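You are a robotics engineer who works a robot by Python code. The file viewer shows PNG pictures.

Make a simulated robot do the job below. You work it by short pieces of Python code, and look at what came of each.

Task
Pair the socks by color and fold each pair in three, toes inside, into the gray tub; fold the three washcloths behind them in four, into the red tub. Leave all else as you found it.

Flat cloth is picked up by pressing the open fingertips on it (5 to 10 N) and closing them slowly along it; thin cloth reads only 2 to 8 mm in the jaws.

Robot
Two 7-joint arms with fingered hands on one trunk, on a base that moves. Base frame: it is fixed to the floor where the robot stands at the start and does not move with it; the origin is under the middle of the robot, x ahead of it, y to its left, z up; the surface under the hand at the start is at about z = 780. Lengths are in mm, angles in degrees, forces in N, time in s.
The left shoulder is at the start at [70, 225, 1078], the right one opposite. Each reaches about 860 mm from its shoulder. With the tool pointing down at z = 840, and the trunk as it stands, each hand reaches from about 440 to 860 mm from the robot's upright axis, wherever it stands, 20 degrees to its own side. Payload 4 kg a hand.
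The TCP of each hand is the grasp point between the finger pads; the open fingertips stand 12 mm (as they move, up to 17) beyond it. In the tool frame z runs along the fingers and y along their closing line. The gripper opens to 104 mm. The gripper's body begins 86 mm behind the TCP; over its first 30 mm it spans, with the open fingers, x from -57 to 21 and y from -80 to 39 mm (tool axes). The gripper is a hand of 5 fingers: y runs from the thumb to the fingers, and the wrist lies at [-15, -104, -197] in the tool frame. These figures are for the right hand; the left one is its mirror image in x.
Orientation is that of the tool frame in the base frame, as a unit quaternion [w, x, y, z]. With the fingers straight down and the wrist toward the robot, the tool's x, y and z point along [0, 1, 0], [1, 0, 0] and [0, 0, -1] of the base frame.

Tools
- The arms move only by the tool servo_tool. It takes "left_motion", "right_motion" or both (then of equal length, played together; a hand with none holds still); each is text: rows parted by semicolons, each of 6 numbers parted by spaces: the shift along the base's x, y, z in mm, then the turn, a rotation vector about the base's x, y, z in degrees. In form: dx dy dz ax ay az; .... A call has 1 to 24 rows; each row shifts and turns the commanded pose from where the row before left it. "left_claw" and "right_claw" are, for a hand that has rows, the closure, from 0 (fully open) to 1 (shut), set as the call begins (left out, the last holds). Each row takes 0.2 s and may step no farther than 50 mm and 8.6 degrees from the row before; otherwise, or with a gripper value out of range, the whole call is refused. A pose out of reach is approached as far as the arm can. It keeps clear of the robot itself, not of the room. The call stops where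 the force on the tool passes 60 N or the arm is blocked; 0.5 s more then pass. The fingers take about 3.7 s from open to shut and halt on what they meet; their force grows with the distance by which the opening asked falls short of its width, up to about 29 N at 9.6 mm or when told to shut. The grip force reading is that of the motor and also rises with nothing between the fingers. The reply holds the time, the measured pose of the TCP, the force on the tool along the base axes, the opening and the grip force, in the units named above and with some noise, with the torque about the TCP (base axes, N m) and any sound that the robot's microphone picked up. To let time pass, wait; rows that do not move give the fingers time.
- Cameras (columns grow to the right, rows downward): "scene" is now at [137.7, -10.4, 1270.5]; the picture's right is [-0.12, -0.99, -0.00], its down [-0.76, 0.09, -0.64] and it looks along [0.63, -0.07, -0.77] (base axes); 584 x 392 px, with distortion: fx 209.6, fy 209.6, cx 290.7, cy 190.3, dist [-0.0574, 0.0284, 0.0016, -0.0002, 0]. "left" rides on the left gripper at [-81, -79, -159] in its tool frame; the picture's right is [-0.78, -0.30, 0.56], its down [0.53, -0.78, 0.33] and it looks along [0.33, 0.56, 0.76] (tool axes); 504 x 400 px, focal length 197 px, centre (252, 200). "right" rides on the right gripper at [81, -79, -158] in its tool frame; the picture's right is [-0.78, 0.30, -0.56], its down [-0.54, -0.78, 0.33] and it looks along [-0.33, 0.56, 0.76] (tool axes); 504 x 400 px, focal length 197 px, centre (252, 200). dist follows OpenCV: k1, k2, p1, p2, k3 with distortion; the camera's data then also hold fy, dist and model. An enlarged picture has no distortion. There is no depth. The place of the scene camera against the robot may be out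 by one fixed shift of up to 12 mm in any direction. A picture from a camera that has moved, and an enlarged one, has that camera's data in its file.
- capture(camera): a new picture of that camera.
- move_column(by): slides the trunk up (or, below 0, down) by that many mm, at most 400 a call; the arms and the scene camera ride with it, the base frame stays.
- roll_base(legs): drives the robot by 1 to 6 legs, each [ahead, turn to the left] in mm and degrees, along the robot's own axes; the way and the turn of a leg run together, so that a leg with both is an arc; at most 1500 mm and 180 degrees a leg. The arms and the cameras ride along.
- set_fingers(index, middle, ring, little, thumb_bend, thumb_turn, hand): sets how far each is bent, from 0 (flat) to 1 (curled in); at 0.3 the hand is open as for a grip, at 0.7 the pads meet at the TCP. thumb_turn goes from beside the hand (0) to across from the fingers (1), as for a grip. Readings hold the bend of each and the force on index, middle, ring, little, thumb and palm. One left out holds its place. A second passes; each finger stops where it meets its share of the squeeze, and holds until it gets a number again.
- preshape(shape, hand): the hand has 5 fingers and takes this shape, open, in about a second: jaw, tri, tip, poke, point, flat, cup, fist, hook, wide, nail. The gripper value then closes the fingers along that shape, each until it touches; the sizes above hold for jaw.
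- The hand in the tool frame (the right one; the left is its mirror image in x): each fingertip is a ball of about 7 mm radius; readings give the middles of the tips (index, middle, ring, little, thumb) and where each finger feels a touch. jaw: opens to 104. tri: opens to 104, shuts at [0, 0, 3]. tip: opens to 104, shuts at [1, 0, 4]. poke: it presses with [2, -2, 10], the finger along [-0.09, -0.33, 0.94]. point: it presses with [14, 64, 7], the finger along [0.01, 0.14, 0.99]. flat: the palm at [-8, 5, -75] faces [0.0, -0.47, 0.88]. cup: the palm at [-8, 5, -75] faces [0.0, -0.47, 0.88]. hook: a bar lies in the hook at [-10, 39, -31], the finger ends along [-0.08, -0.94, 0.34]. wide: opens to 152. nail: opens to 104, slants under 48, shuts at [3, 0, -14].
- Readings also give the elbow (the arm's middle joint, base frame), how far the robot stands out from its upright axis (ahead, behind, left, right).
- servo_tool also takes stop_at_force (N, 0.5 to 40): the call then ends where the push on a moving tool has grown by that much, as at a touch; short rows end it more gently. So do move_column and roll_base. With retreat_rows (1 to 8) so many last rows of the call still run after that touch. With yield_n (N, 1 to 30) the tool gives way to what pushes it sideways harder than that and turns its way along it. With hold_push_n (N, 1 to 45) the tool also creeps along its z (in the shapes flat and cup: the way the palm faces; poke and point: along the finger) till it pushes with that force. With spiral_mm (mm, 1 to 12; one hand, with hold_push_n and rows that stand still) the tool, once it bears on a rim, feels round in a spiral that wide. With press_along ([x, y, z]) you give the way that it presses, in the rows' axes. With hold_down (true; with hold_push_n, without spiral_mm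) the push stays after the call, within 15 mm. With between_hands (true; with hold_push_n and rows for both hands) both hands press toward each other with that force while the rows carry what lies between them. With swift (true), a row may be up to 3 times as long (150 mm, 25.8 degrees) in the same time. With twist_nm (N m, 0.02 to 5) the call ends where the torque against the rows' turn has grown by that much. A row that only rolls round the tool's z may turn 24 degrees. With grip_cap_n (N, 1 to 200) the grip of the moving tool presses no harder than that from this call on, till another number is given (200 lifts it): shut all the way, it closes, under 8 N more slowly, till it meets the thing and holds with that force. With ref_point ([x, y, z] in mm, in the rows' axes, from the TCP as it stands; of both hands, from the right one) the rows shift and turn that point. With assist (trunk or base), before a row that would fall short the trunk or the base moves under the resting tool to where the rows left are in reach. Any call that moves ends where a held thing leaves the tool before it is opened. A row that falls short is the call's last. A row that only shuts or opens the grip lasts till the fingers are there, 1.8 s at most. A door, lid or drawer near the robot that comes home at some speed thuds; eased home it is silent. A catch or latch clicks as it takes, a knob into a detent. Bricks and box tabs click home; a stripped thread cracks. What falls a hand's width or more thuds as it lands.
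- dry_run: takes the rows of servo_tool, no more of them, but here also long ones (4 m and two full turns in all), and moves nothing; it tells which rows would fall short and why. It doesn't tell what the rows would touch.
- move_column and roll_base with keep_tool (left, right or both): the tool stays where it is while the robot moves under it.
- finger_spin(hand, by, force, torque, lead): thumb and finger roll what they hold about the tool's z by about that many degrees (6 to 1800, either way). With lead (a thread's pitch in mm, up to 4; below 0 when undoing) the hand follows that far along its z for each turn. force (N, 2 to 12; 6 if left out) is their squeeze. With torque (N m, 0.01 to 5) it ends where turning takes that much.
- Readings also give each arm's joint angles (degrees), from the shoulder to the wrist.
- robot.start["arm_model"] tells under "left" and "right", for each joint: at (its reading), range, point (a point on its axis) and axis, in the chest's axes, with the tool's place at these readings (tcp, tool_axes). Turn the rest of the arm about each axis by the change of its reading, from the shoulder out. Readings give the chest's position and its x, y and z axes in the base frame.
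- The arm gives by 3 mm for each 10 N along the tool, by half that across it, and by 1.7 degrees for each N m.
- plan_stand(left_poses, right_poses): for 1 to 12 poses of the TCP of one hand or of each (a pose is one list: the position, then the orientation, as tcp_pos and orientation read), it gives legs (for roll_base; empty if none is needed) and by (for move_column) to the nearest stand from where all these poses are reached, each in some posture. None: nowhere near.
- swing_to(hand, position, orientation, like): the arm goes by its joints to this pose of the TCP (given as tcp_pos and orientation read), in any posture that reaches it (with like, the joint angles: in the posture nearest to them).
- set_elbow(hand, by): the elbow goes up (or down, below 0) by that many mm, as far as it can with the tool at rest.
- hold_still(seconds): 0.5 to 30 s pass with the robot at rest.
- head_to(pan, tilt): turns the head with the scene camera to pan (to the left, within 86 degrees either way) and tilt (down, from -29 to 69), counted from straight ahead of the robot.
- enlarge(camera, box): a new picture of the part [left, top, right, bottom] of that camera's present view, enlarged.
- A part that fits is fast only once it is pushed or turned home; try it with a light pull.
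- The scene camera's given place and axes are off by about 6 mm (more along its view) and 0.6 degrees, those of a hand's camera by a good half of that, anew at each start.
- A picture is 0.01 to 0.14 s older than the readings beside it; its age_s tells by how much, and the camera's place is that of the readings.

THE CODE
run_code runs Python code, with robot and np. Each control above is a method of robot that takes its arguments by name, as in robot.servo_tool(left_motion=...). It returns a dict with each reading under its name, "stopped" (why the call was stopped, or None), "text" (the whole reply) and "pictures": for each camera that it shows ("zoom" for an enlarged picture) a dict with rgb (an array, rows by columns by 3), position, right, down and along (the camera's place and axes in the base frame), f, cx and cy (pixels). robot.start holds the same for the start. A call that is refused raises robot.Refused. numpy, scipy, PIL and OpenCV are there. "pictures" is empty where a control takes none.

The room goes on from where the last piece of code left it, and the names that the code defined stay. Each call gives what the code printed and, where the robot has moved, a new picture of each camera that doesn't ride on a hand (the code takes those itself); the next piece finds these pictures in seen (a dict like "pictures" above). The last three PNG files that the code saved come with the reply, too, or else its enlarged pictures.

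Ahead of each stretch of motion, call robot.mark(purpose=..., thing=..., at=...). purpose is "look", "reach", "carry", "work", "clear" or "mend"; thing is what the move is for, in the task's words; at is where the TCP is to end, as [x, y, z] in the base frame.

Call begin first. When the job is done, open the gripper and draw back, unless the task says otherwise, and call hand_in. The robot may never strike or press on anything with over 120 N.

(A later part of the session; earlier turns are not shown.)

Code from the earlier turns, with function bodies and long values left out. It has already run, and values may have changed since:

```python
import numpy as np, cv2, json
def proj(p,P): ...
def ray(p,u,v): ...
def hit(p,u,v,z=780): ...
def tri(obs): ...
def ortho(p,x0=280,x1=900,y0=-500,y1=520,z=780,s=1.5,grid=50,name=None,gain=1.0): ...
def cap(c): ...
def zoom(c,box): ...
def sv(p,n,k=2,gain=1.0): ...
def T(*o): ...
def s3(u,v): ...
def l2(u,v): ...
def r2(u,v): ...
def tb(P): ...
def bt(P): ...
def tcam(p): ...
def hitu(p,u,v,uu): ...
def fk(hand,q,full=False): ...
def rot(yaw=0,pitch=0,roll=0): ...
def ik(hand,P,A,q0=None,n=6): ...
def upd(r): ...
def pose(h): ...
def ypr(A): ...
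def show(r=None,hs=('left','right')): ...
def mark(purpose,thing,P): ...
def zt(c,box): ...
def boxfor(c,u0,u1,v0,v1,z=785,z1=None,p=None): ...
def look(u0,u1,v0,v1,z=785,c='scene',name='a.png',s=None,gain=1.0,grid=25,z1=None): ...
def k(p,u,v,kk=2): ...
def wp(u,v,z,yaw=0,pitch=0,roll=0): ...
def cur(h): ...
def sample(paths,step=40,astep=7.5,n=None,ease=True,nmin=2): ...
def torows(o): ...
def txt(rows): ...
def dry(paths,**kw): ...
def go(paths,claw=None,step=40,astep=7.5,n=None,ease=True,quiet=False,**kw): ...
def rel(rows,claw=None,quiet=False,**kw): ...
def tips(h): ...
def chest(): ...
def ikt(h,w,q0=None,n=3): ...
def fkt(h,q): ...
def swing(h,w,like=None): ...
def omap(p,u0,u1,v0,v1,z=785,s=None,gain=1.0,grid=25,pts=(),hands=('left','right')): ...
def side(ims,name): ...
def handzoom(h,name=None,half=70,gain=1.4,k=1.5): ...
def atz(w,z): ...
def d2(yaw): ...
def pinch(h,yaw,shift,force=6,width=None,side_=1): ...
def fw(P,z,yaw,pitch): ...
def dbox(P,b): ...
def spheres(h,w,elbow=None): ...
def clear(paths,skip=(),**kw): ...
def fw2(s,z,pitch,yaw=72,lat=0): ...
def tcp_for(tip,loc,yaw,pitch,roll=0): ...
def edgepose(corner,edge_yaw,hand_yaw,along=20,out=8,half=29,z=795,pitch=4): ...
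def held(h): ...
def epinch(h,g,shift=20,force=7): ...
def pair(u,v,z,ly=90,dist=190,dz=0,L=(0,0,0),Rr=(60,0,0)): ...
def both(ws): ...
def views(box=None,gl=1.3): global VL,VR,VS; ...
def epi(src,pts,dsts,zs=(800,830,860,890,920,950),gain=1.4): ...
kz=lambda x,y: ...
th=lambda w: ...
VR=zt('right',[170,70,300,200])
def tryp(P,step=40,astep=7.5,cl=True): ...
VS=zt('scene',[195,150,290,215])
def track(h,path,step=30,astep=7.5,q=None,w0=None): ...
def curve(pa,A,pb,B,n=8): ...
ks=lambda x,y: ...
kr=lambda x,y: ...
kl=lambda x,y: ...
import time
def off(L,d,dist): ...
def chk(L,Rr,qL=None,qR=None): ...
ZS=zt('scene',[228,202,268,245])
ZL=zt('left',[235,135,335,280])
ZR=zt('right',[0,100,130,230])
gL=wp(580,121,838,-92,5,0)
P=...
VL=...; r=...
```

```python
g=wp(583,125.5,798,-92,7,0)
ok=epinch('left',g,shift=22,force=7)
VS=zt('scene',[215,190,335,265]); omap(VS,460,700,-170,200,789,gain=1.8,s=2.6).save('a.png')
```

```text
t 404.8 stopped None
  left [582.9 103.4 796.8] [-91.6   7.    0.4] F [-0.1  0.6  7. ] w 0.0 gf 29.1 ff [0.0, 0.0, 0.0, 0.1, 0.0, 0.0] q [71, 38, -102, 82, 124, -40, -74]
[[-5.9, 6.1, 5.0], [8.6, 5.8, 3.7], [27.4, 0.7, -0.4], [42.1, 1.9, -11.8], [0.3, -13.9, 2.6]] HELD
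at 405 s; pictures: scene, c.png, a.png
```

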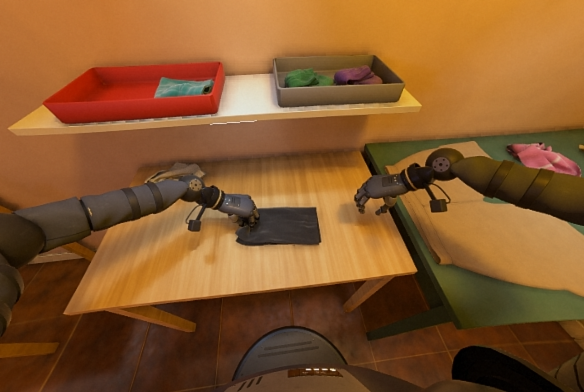

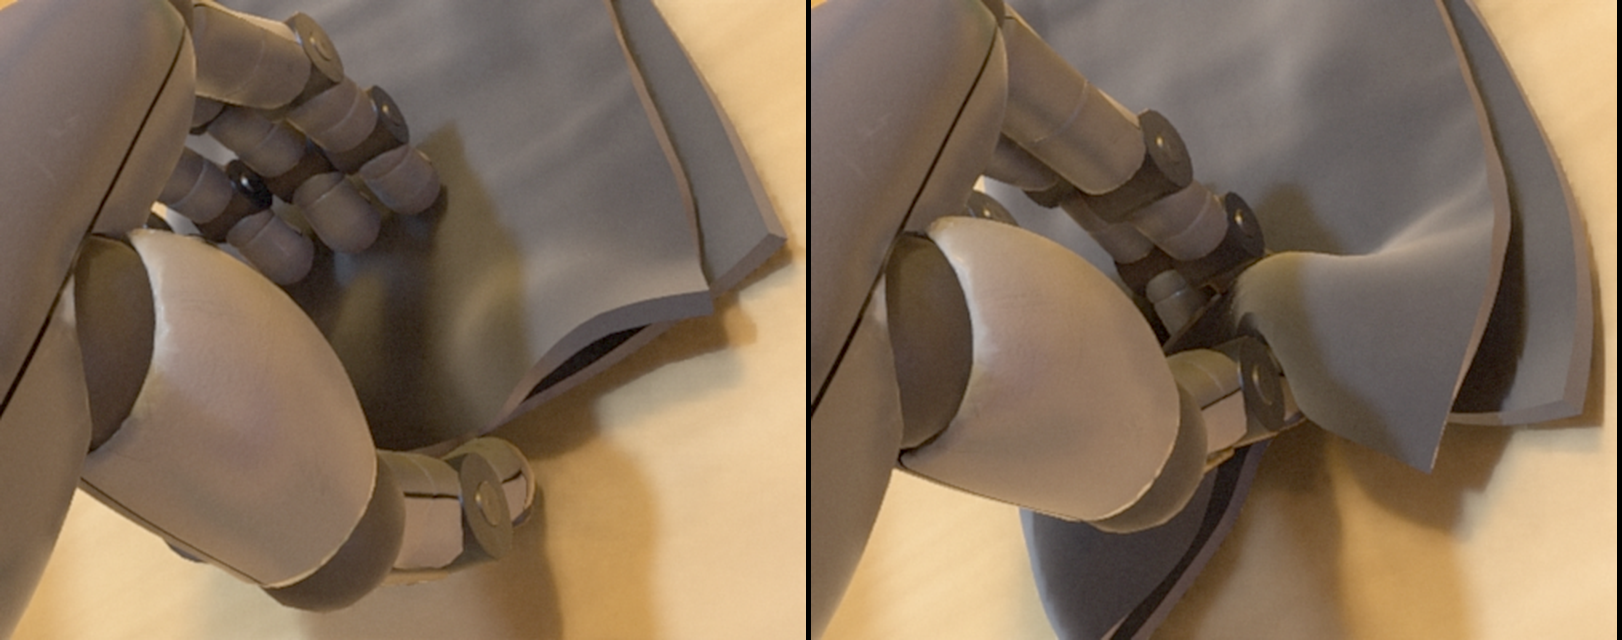

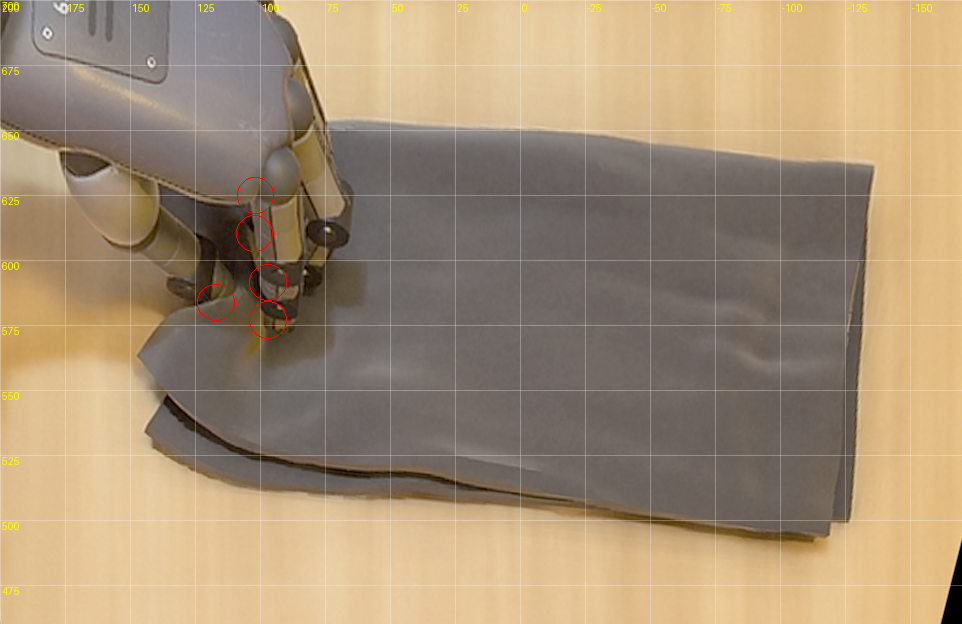

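```python
P={'left':[wp(583,95,822,-92,5,0),wp(581,64,860,-92,-5,0),wp(577,10,882,-93,-20,0),wp(572,-45,864,-94,-32,0),wp(568,-84,826,-95,-38,0)]}
if tryp(P,step=18):
    mark('work','dark gray washcloth',P['left'][-1][:3])
    r=go(P,step=18); views([230,170,360,265],gl=1.7)
    side([omap(p,460,680,-170,60,790,gain=1.7,s=3,hands=('left',)) for p in (VS,VL)],'b.png')
```

```text
left {'shelf': (43, 4), 'red': (60, 3), 'table': (34, 8)}
16 ok
t 408.4 stopped None
  left [567.2 -84.2 822.9] [-95.1 -38.2  -0.2] F [-0.3 -0.2 -0.6] w 0.0 gf 29.6 ff [0.0, 0.0, 0.1, 0.0, 0.0, 0.0] q [79, -14, -108, 55, 90, -73, -25]
at 408 s; pictures: scene, a.png, c.png, b.png
```

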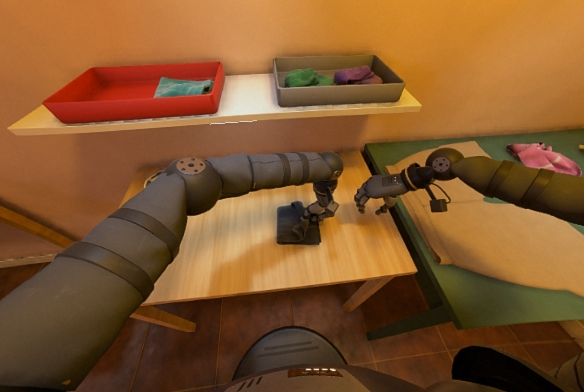

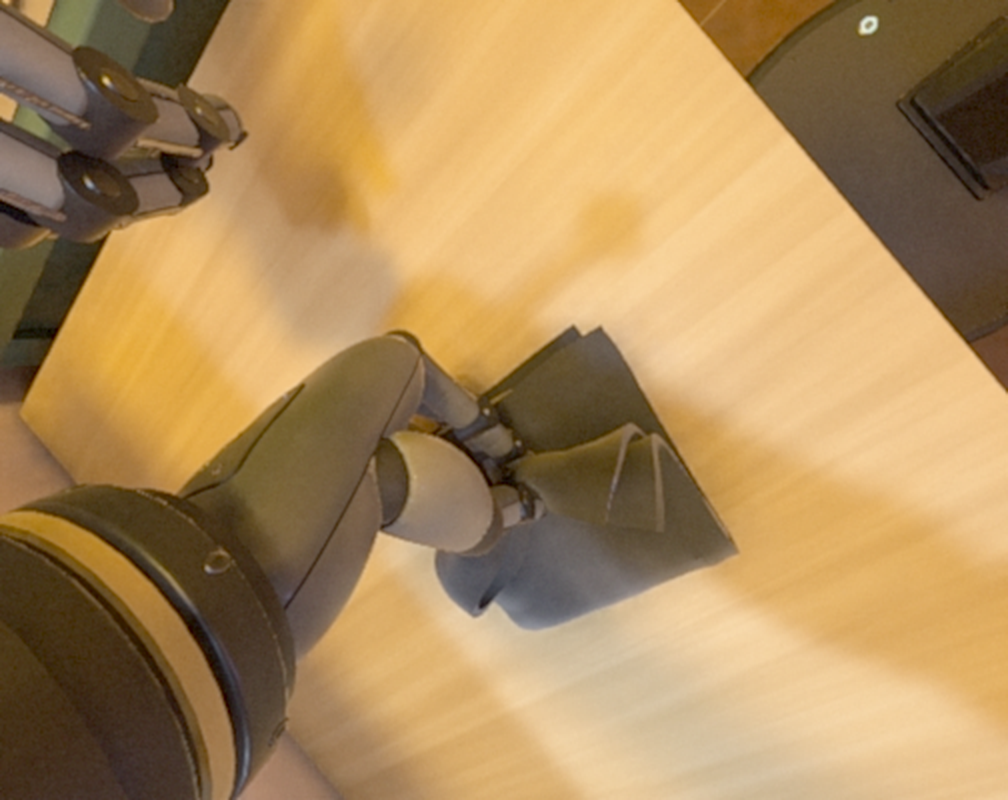

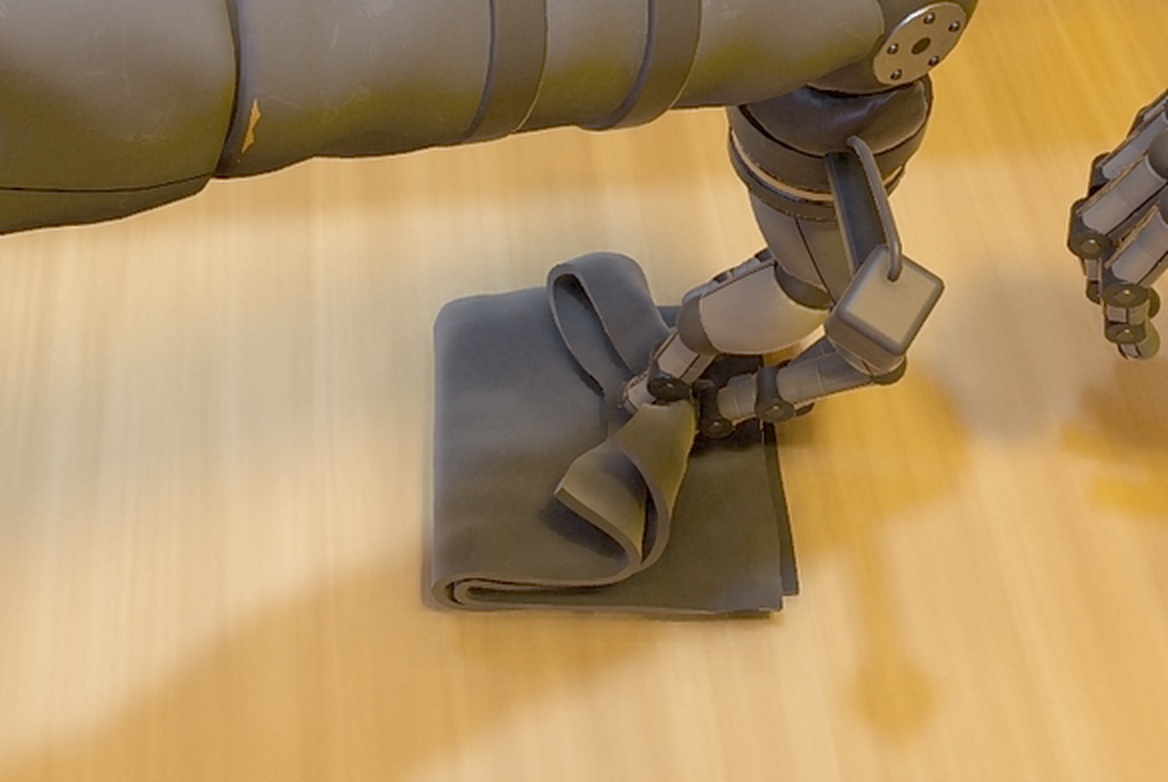

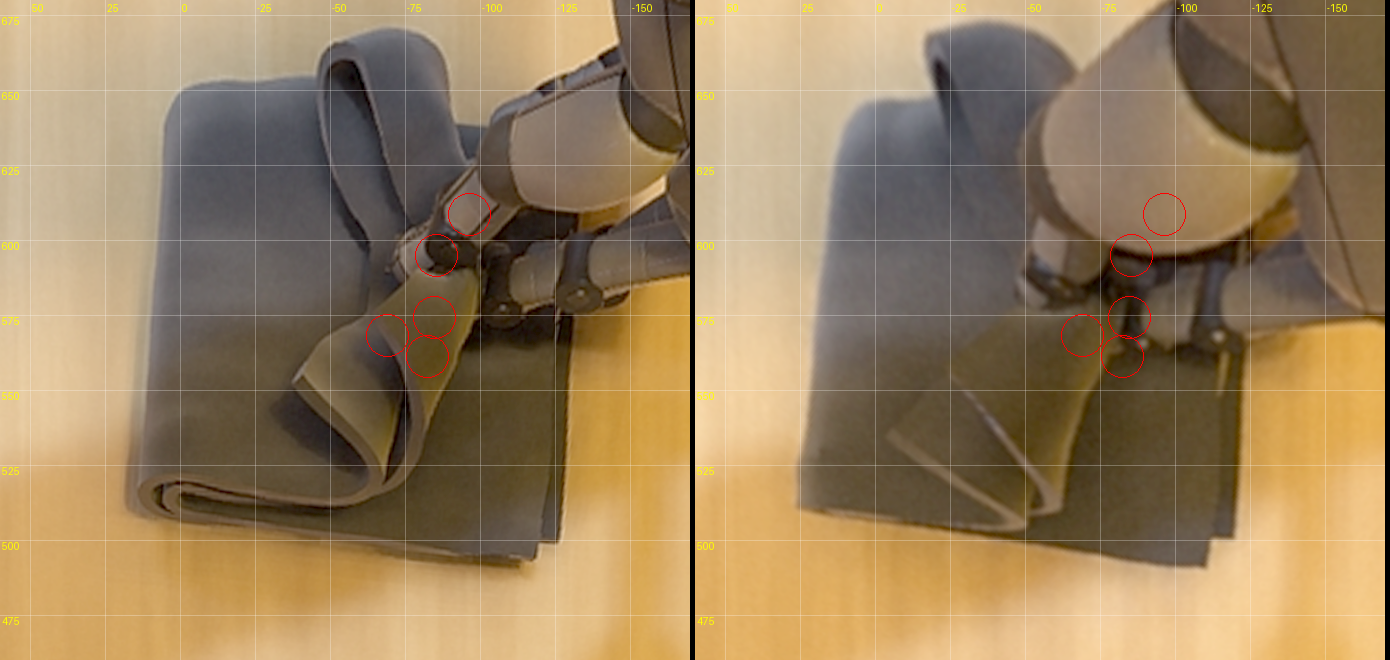

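```python
mark('clear','dark gray washcloth',[566,-115,845])
r=go({'left':[wp(566,-91,825,-95,-33,0)]},n=2,quiet=True)
W=[tcp_for((567,-77,833),th(12),-95,-24),tcp_for((567,-77,840),th(35),-95,-12),tcp_for((567,-79,843),th(54),-95,0)]
r=go({'left':W},claw={'left':0.45},n=10); 
VS=zt('scene',[255,185,345,260]); sv(VS,'a.png',gain=1.8,k=1.6); handzoom('left','b.png',half=130,k=1.8,gain=1.7)
```

```text
t 411.8 stopped None
  left [ 563.9 -113.4  845.9] [-94.7   0.   -0.1] F [-0.7  0.9  1.2] w 57.6 gf 0.3 ff [0.0, 0.1, 0.0, 0.0, 0.1, 0.0] q [66, 8, -85, 75, 87, -54, -36]
at 412 s; pictures: scene, a.png, b.png
```

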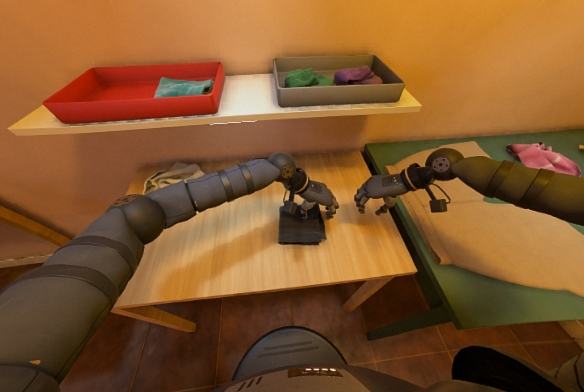

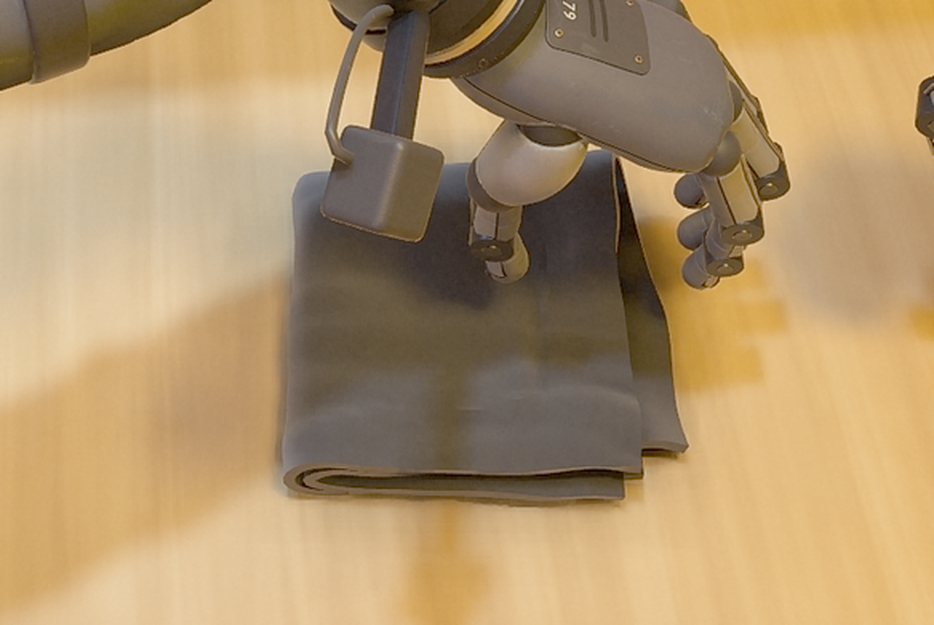

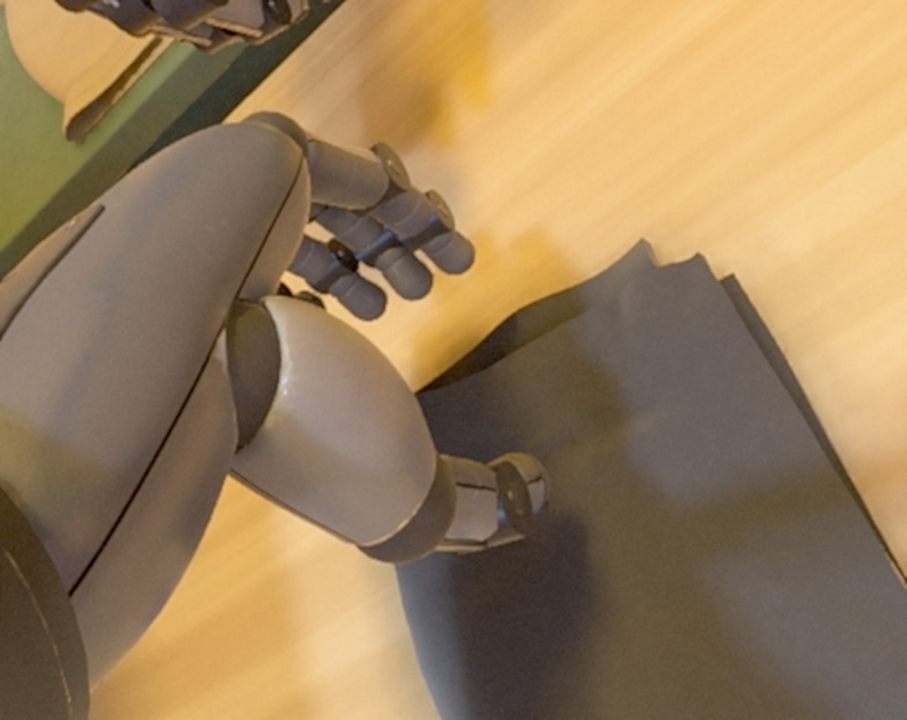

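```python
a=omap(VS,460,680,-170,60,800,gain=1.7,s=3,hands=())
gL=wp(572,-12,840,-95,10,0)
mark('reach','dark gray washcloth',gL[:3])
r=go({'left':[wp(566,-80,855,-95,4,0),gL]},claw={'left':0.62},step=20)
VL=tcam(cap('left')); b=omap(VL,460,680,-170,60,792,gain=1.7,s=3,hands=('left',)); side([a,b],'a.png'); handzoom('left','b.png',half=110,k=1.8,gain=1.7); print(tips('left').round(0))
```

```text
t 413.7 stopped None
  left [571.7 -11.9 840. ] [-95.2  10.1   0.3] F [0.5 0.5 0.2] w 39.4 gf 0.2 ff [0.0, 0.0, 0.0, 0.1, 0.0, 0.0] q [58, 26, -77, 84, 98, -52, -54]
[[563. -39. 841.]
 [580. -40. 840.]
 [596. -40. 844.]
 [612. -41. 857.]
 [574.  14. 832.]]
at 414 s; pictures: scene, a.png, b.png
```

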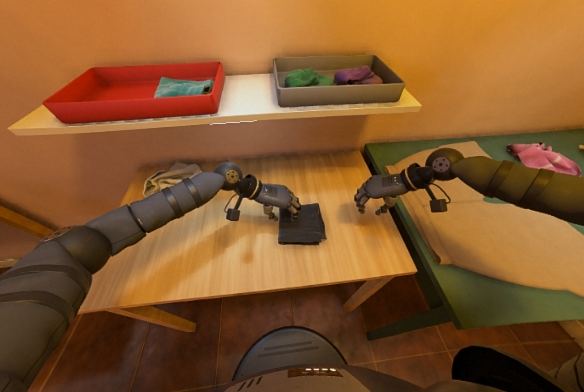

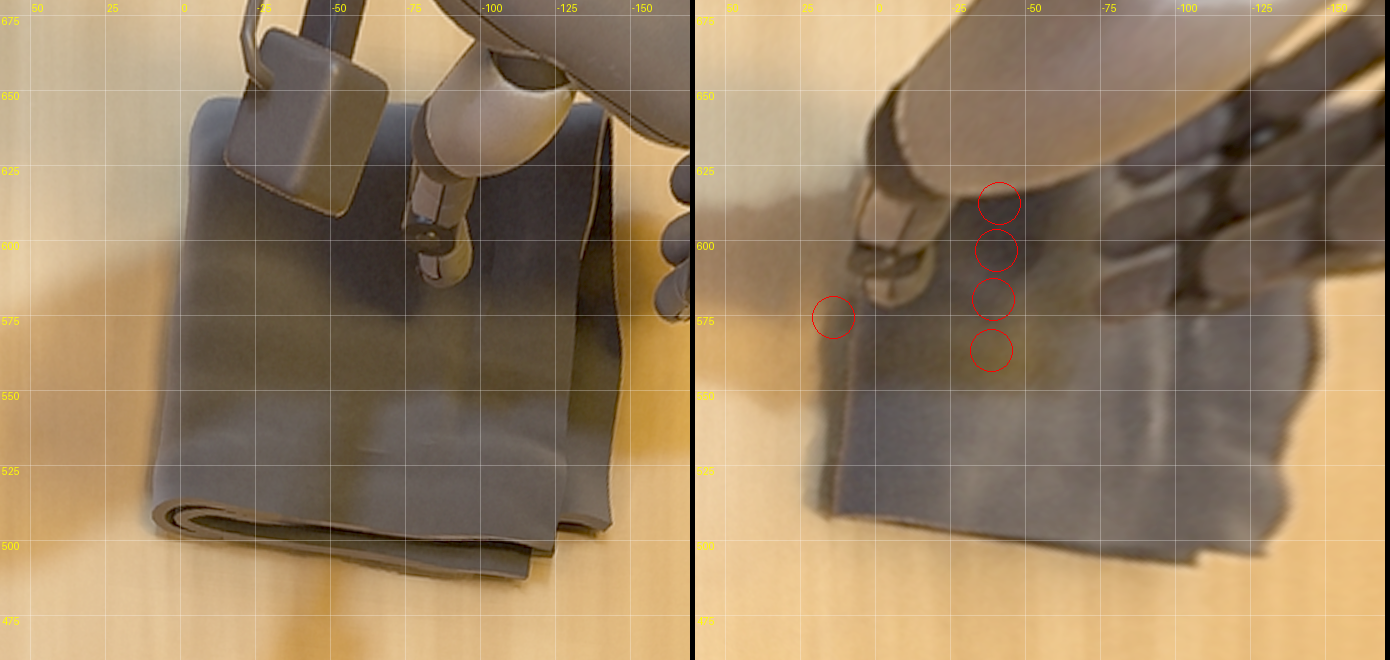

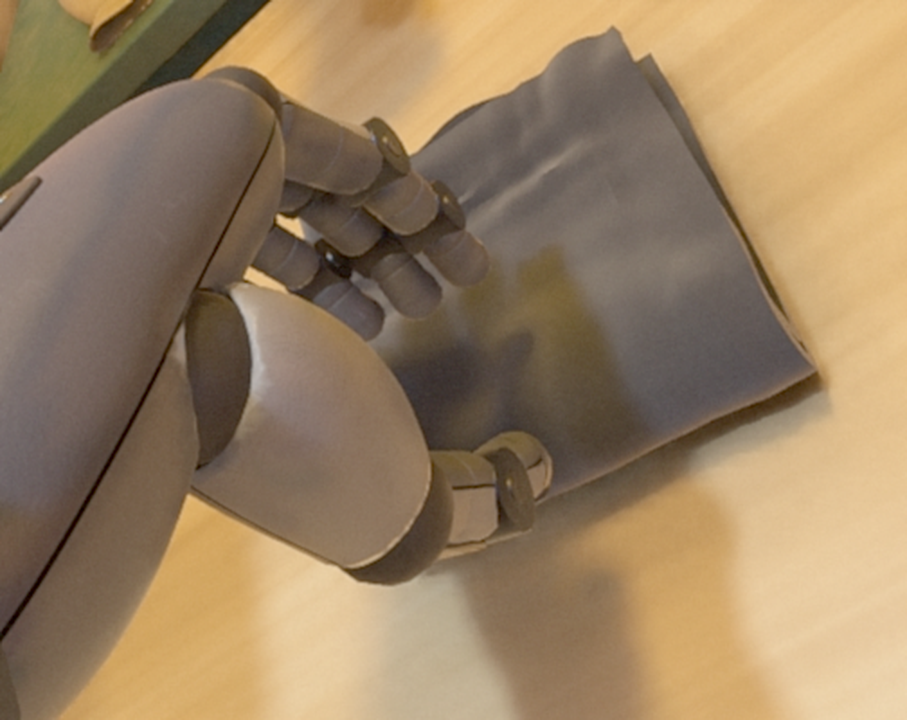

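```python
g=wp(573,-9,800,-95,13,0)
ok=epinch('left',g,shift=15,force=8)
VS=zt('scene',[255,190,335,255]); sv(VS,'a.png',gain=1.8,k=1.6)
```

```text
t 418.6 stopped None
  left [571.7 -25.6 800.2] [-95.1  13.3  -0. ] F [0.4 0.9 8.7] w 5.1 gf 29.1 ff [0.0, 0.0, 0.1, 0.0, 0.0, 0.1] q [53, 23, -75, 77, 101, -50, -63]
[[-6.3, 8.5, 5.1], [11.9, 10.3, 3.1], [28.4, 5.2, 0.5], [42.9, 5.3, -11.5], [0.3, -13.0, 2.5]] HELD
at 419 s; pictures: scene, c.png, a.png
```

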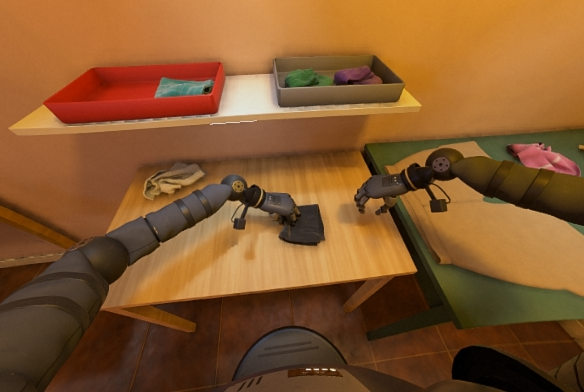

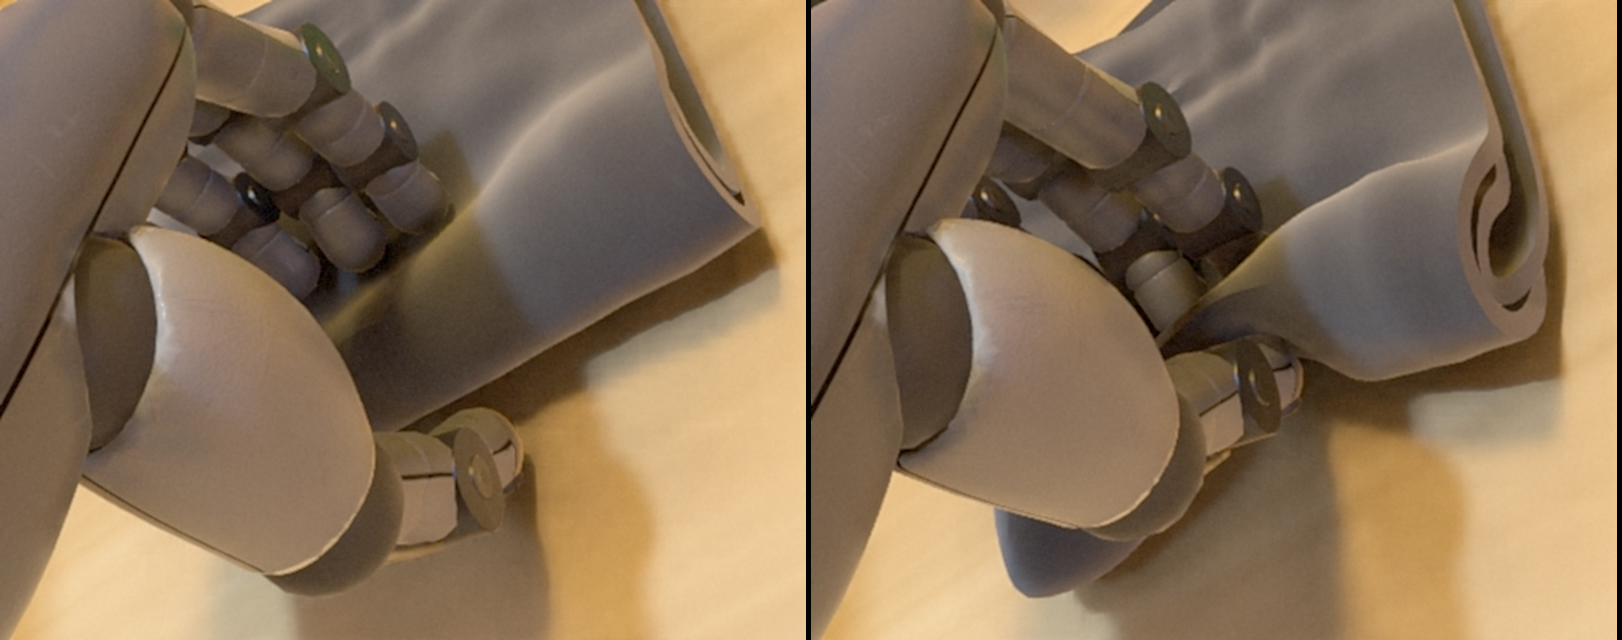

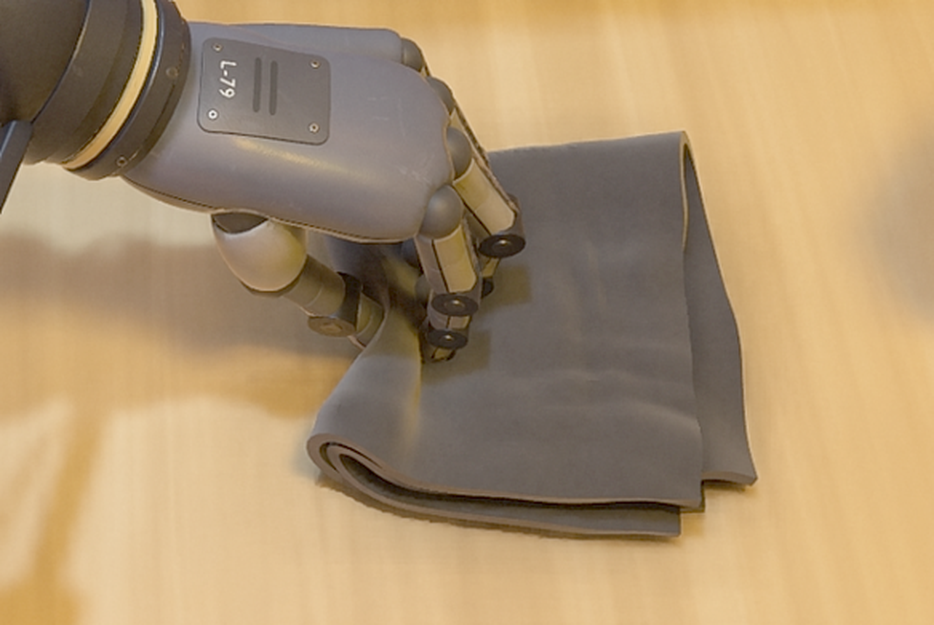

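```python
P={'left':[wp(568,-18,850,-92,13,0),wp(560,70,990,-68,13,0),wp(565,190,1150,-40,15,0),wp(585,300,1290,-14,22,0),wp(670,375,1335,0,28,0),wp(790,396,1330,0,30,0),wp(862,398,1302,0,32,0),wp(866,398,1275,0,32,0)]}
if tryp(P,step=45):
    mark('carry','dark gray washcloth',[768,398,1165])
    r=go(P,step=38); time.sleep(1)
    VS=zt('scene',[30,10,200,130]); VL=tcam(cap('left')); sv(VS,'a.png',gain=1.6,k=1.8); sv(VL,'b.png',gain=1.4)
```

```text
left {'wall': (36, 25), 'table': (47, 0)}
24 ok
t 426.2 stopped None
  left [ 866.3  398.9 1270.2] [ 0.3 31.7 -0.4] F [-1.  -0.6 -0.5] w 0.0 gf 28.8 ff [0.0, 0.0, 0.0, 0.0, 0.1, 0.0] q [93, 42, -57, 57, 59, -52, 12]
at 426 s; pictures: scene, a.png, b.png
```

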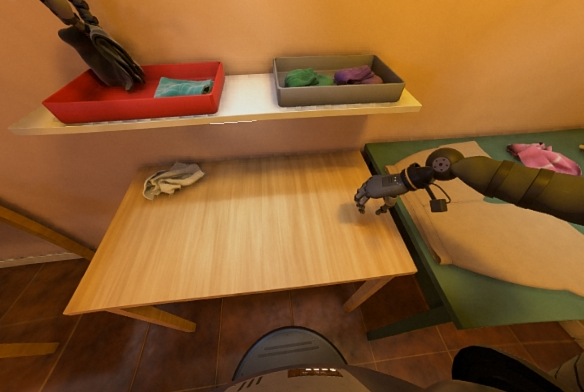

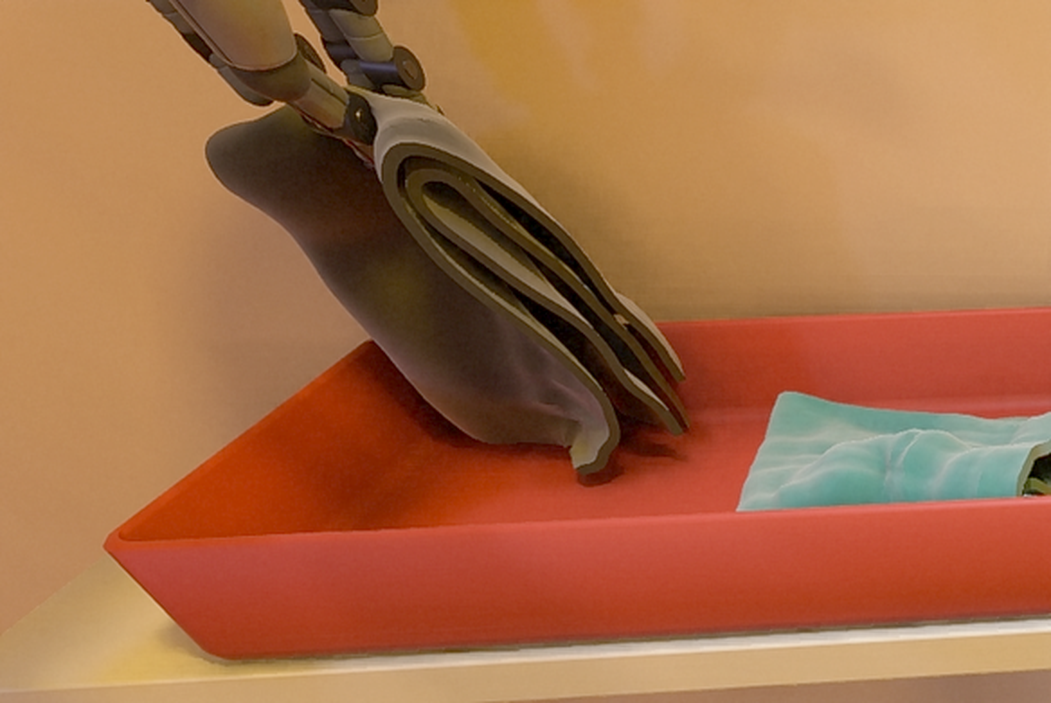

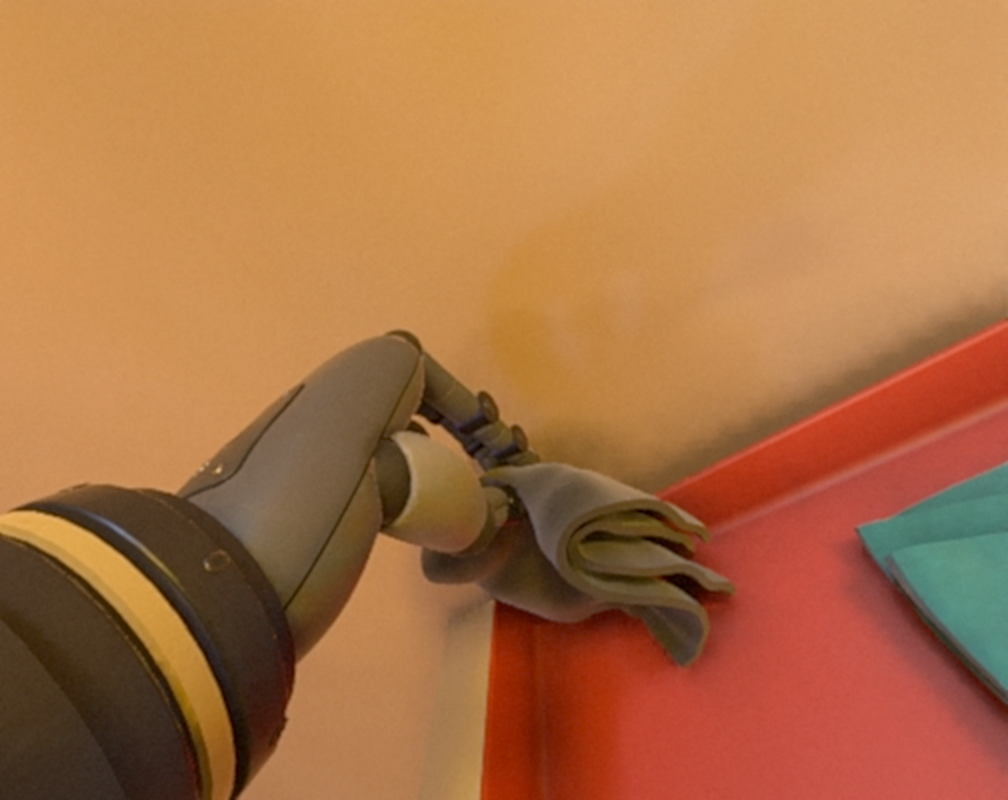

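```python
kv=lambda x,y:k(VS,x,y,1.8)
T(kv(585,472),k(VL,686,665)); T(kv(686,430),k(VL,735,591)); T(kv(683,378),k(VL,710,537)); T(kv(618,435),k(VL,706,620))
zl=zt('left',[240,230,390,350]); zs=zt('scene',[85,50,155,105]); side([sv(zs,'a.png',gain=2,k=1.6),sv(zl,'a.png',gain=1.8,k=1.7)],'a.png')
epi(VL,[(560,622),(600,610),(630,612),(510,600)],[(VS,'b.png')],zs=(1140,1160,1180,1200))
```

```text
[ 826.  382. 1148.] [array([-0.4,  0.1]), array([ 0.2, -0.2])]
[ 848.  342. 1155.] [array([-2.8,  1.5]), array([ 1.2, -2.3])]
[ 868.  340. 1171.] [array([-1.1,  0.7]), array([ 0.4, -0.9])]
[ 835.  362. 1161.] [array([ 0.6, -0.3]), array([-0.3,  0.5])]
at 426 s; pictures: a.png, b.png
```

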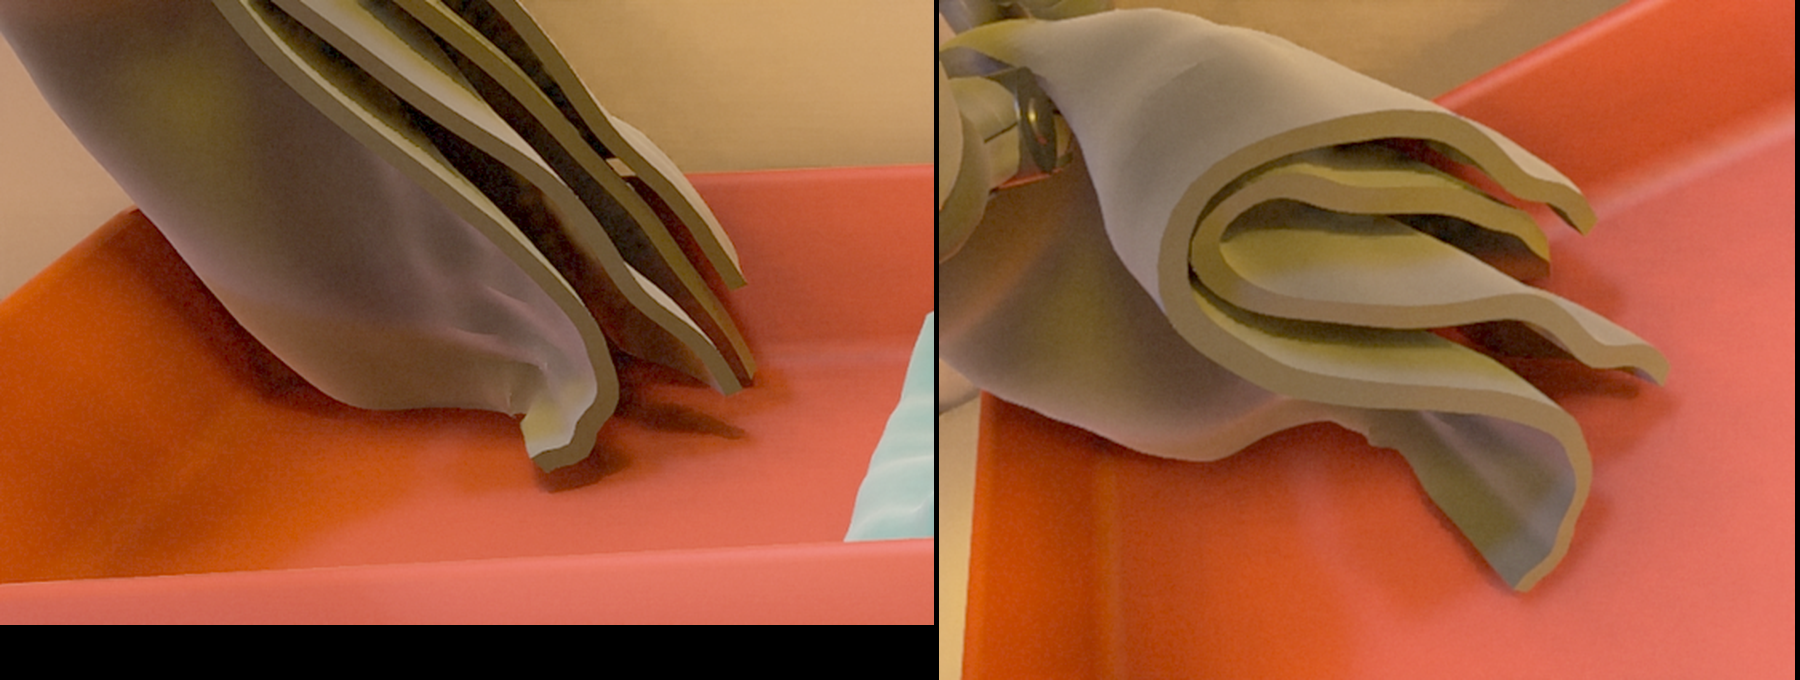

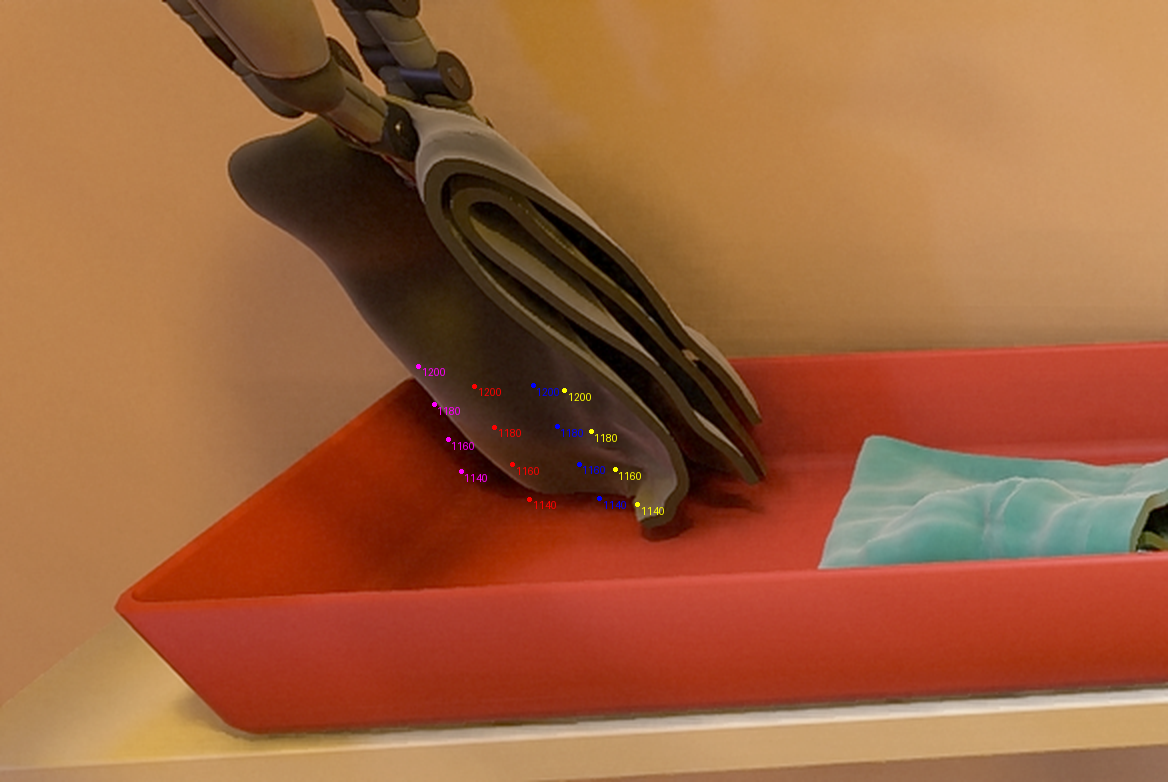

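```python
mark('mend','dark gray washcloth',[870,398,1294])
r=go({'left':[wp(872,398,1294,0,38,0)]},n=3); time.sleep(1)
zl=zt('left',[200,230,390,350]); zs=zt('scene',[55,15,155,105]); side([sv(zs,'a.png',gain=2,k=1.6),sv(zl,'a.png',gain=1.8,k=1.7)],'a.png')
```

```text
t 427.3 stopped None
  left [ 872.3  398.  1294.3] [-0.4 37.9  0.4] F [-1.1 -0.8 -0.2] w 0.0 gf 29.3 ff [0.0, 0.0, 0.1, 0.0, 0.1, 0.0] q [94, 43, -58, 59, 57, -47, 14]
at 428 s; pictures: scene, a.png
```

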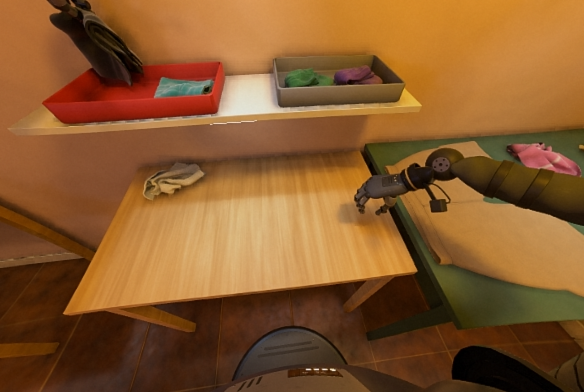

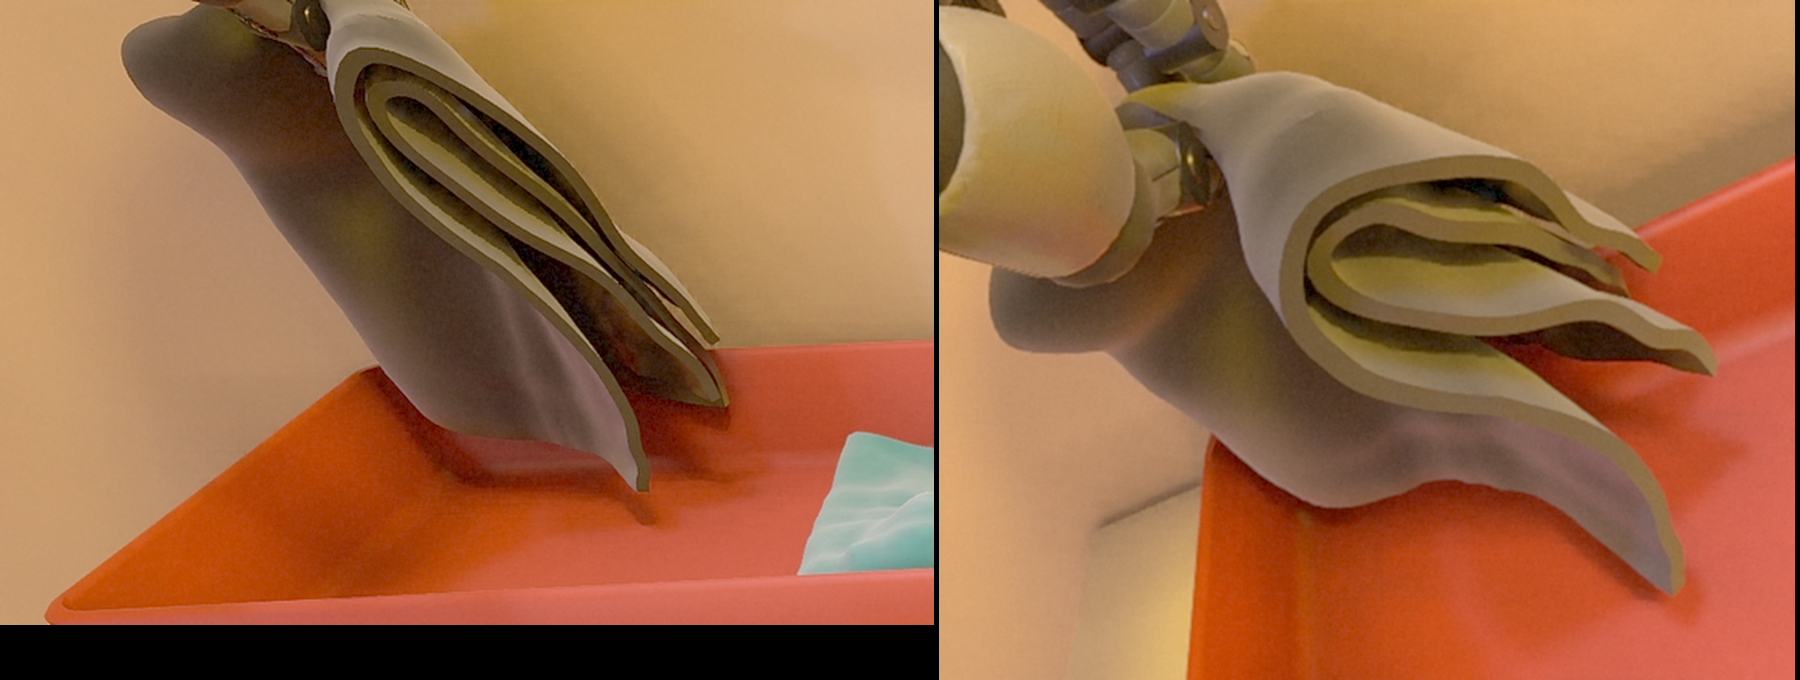

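```python
T(k(zs,644,490,1.6),k(zl,1674-939,594,1.7)); T(k(zs,722,403,1.6),k(zl,1714-939,375,1.7)); T(k(zs,716,342,1.6),k(zl,1657-939,270,1.7))
P={'left':[wp(846,398,1278,0,38,0),wp(822,398,1254,0,36,0),wp(798,398,1218,0,28,0),wp(778,398,1186,0,17,0),wp(764,398,1168,0,9,0)]}
mark('carry','dark gray washcloth',P['left'][-1][:3])
r=go(P,step=19)
VS=zt('scene',[30,20,200,130]); VL=tcam(cap('left'))
sv(VS,'a.png',gain=1.6,k=1.6); handzoom('left','b.png',half=110,k=1.8,gain=1.7); omap(VL,680,920,270,500,1150,gain=1.6,s=3,hands=('left',)).save('c.png')
```

```text
[ 835.  371. 1158.] [array([-2. ,  0.7]), array([ 1.9, -3.1])]
[ 862.  340. 1178.] [array([-3. ,  1.9]), array([ 2.4, -5.5])]
[ 878.  339. 1194.] [array([-2.6,  2.1]), array([ 2., -5.])]
t 430.6 stopped None
  left [ 764.2  398.3 1167.7] [ 0.4  9.4 -0.1] F [ 0.2 -0.1  1. ] w 0.0 gf 28.9 ff [0.0, 0.1, 0.1, 0.1, 0.1, 0.0] q [88, 53, -62, 76, 66, -72, 19]
at 431 s; pictures: scene, a.png, b.png, c.png
```

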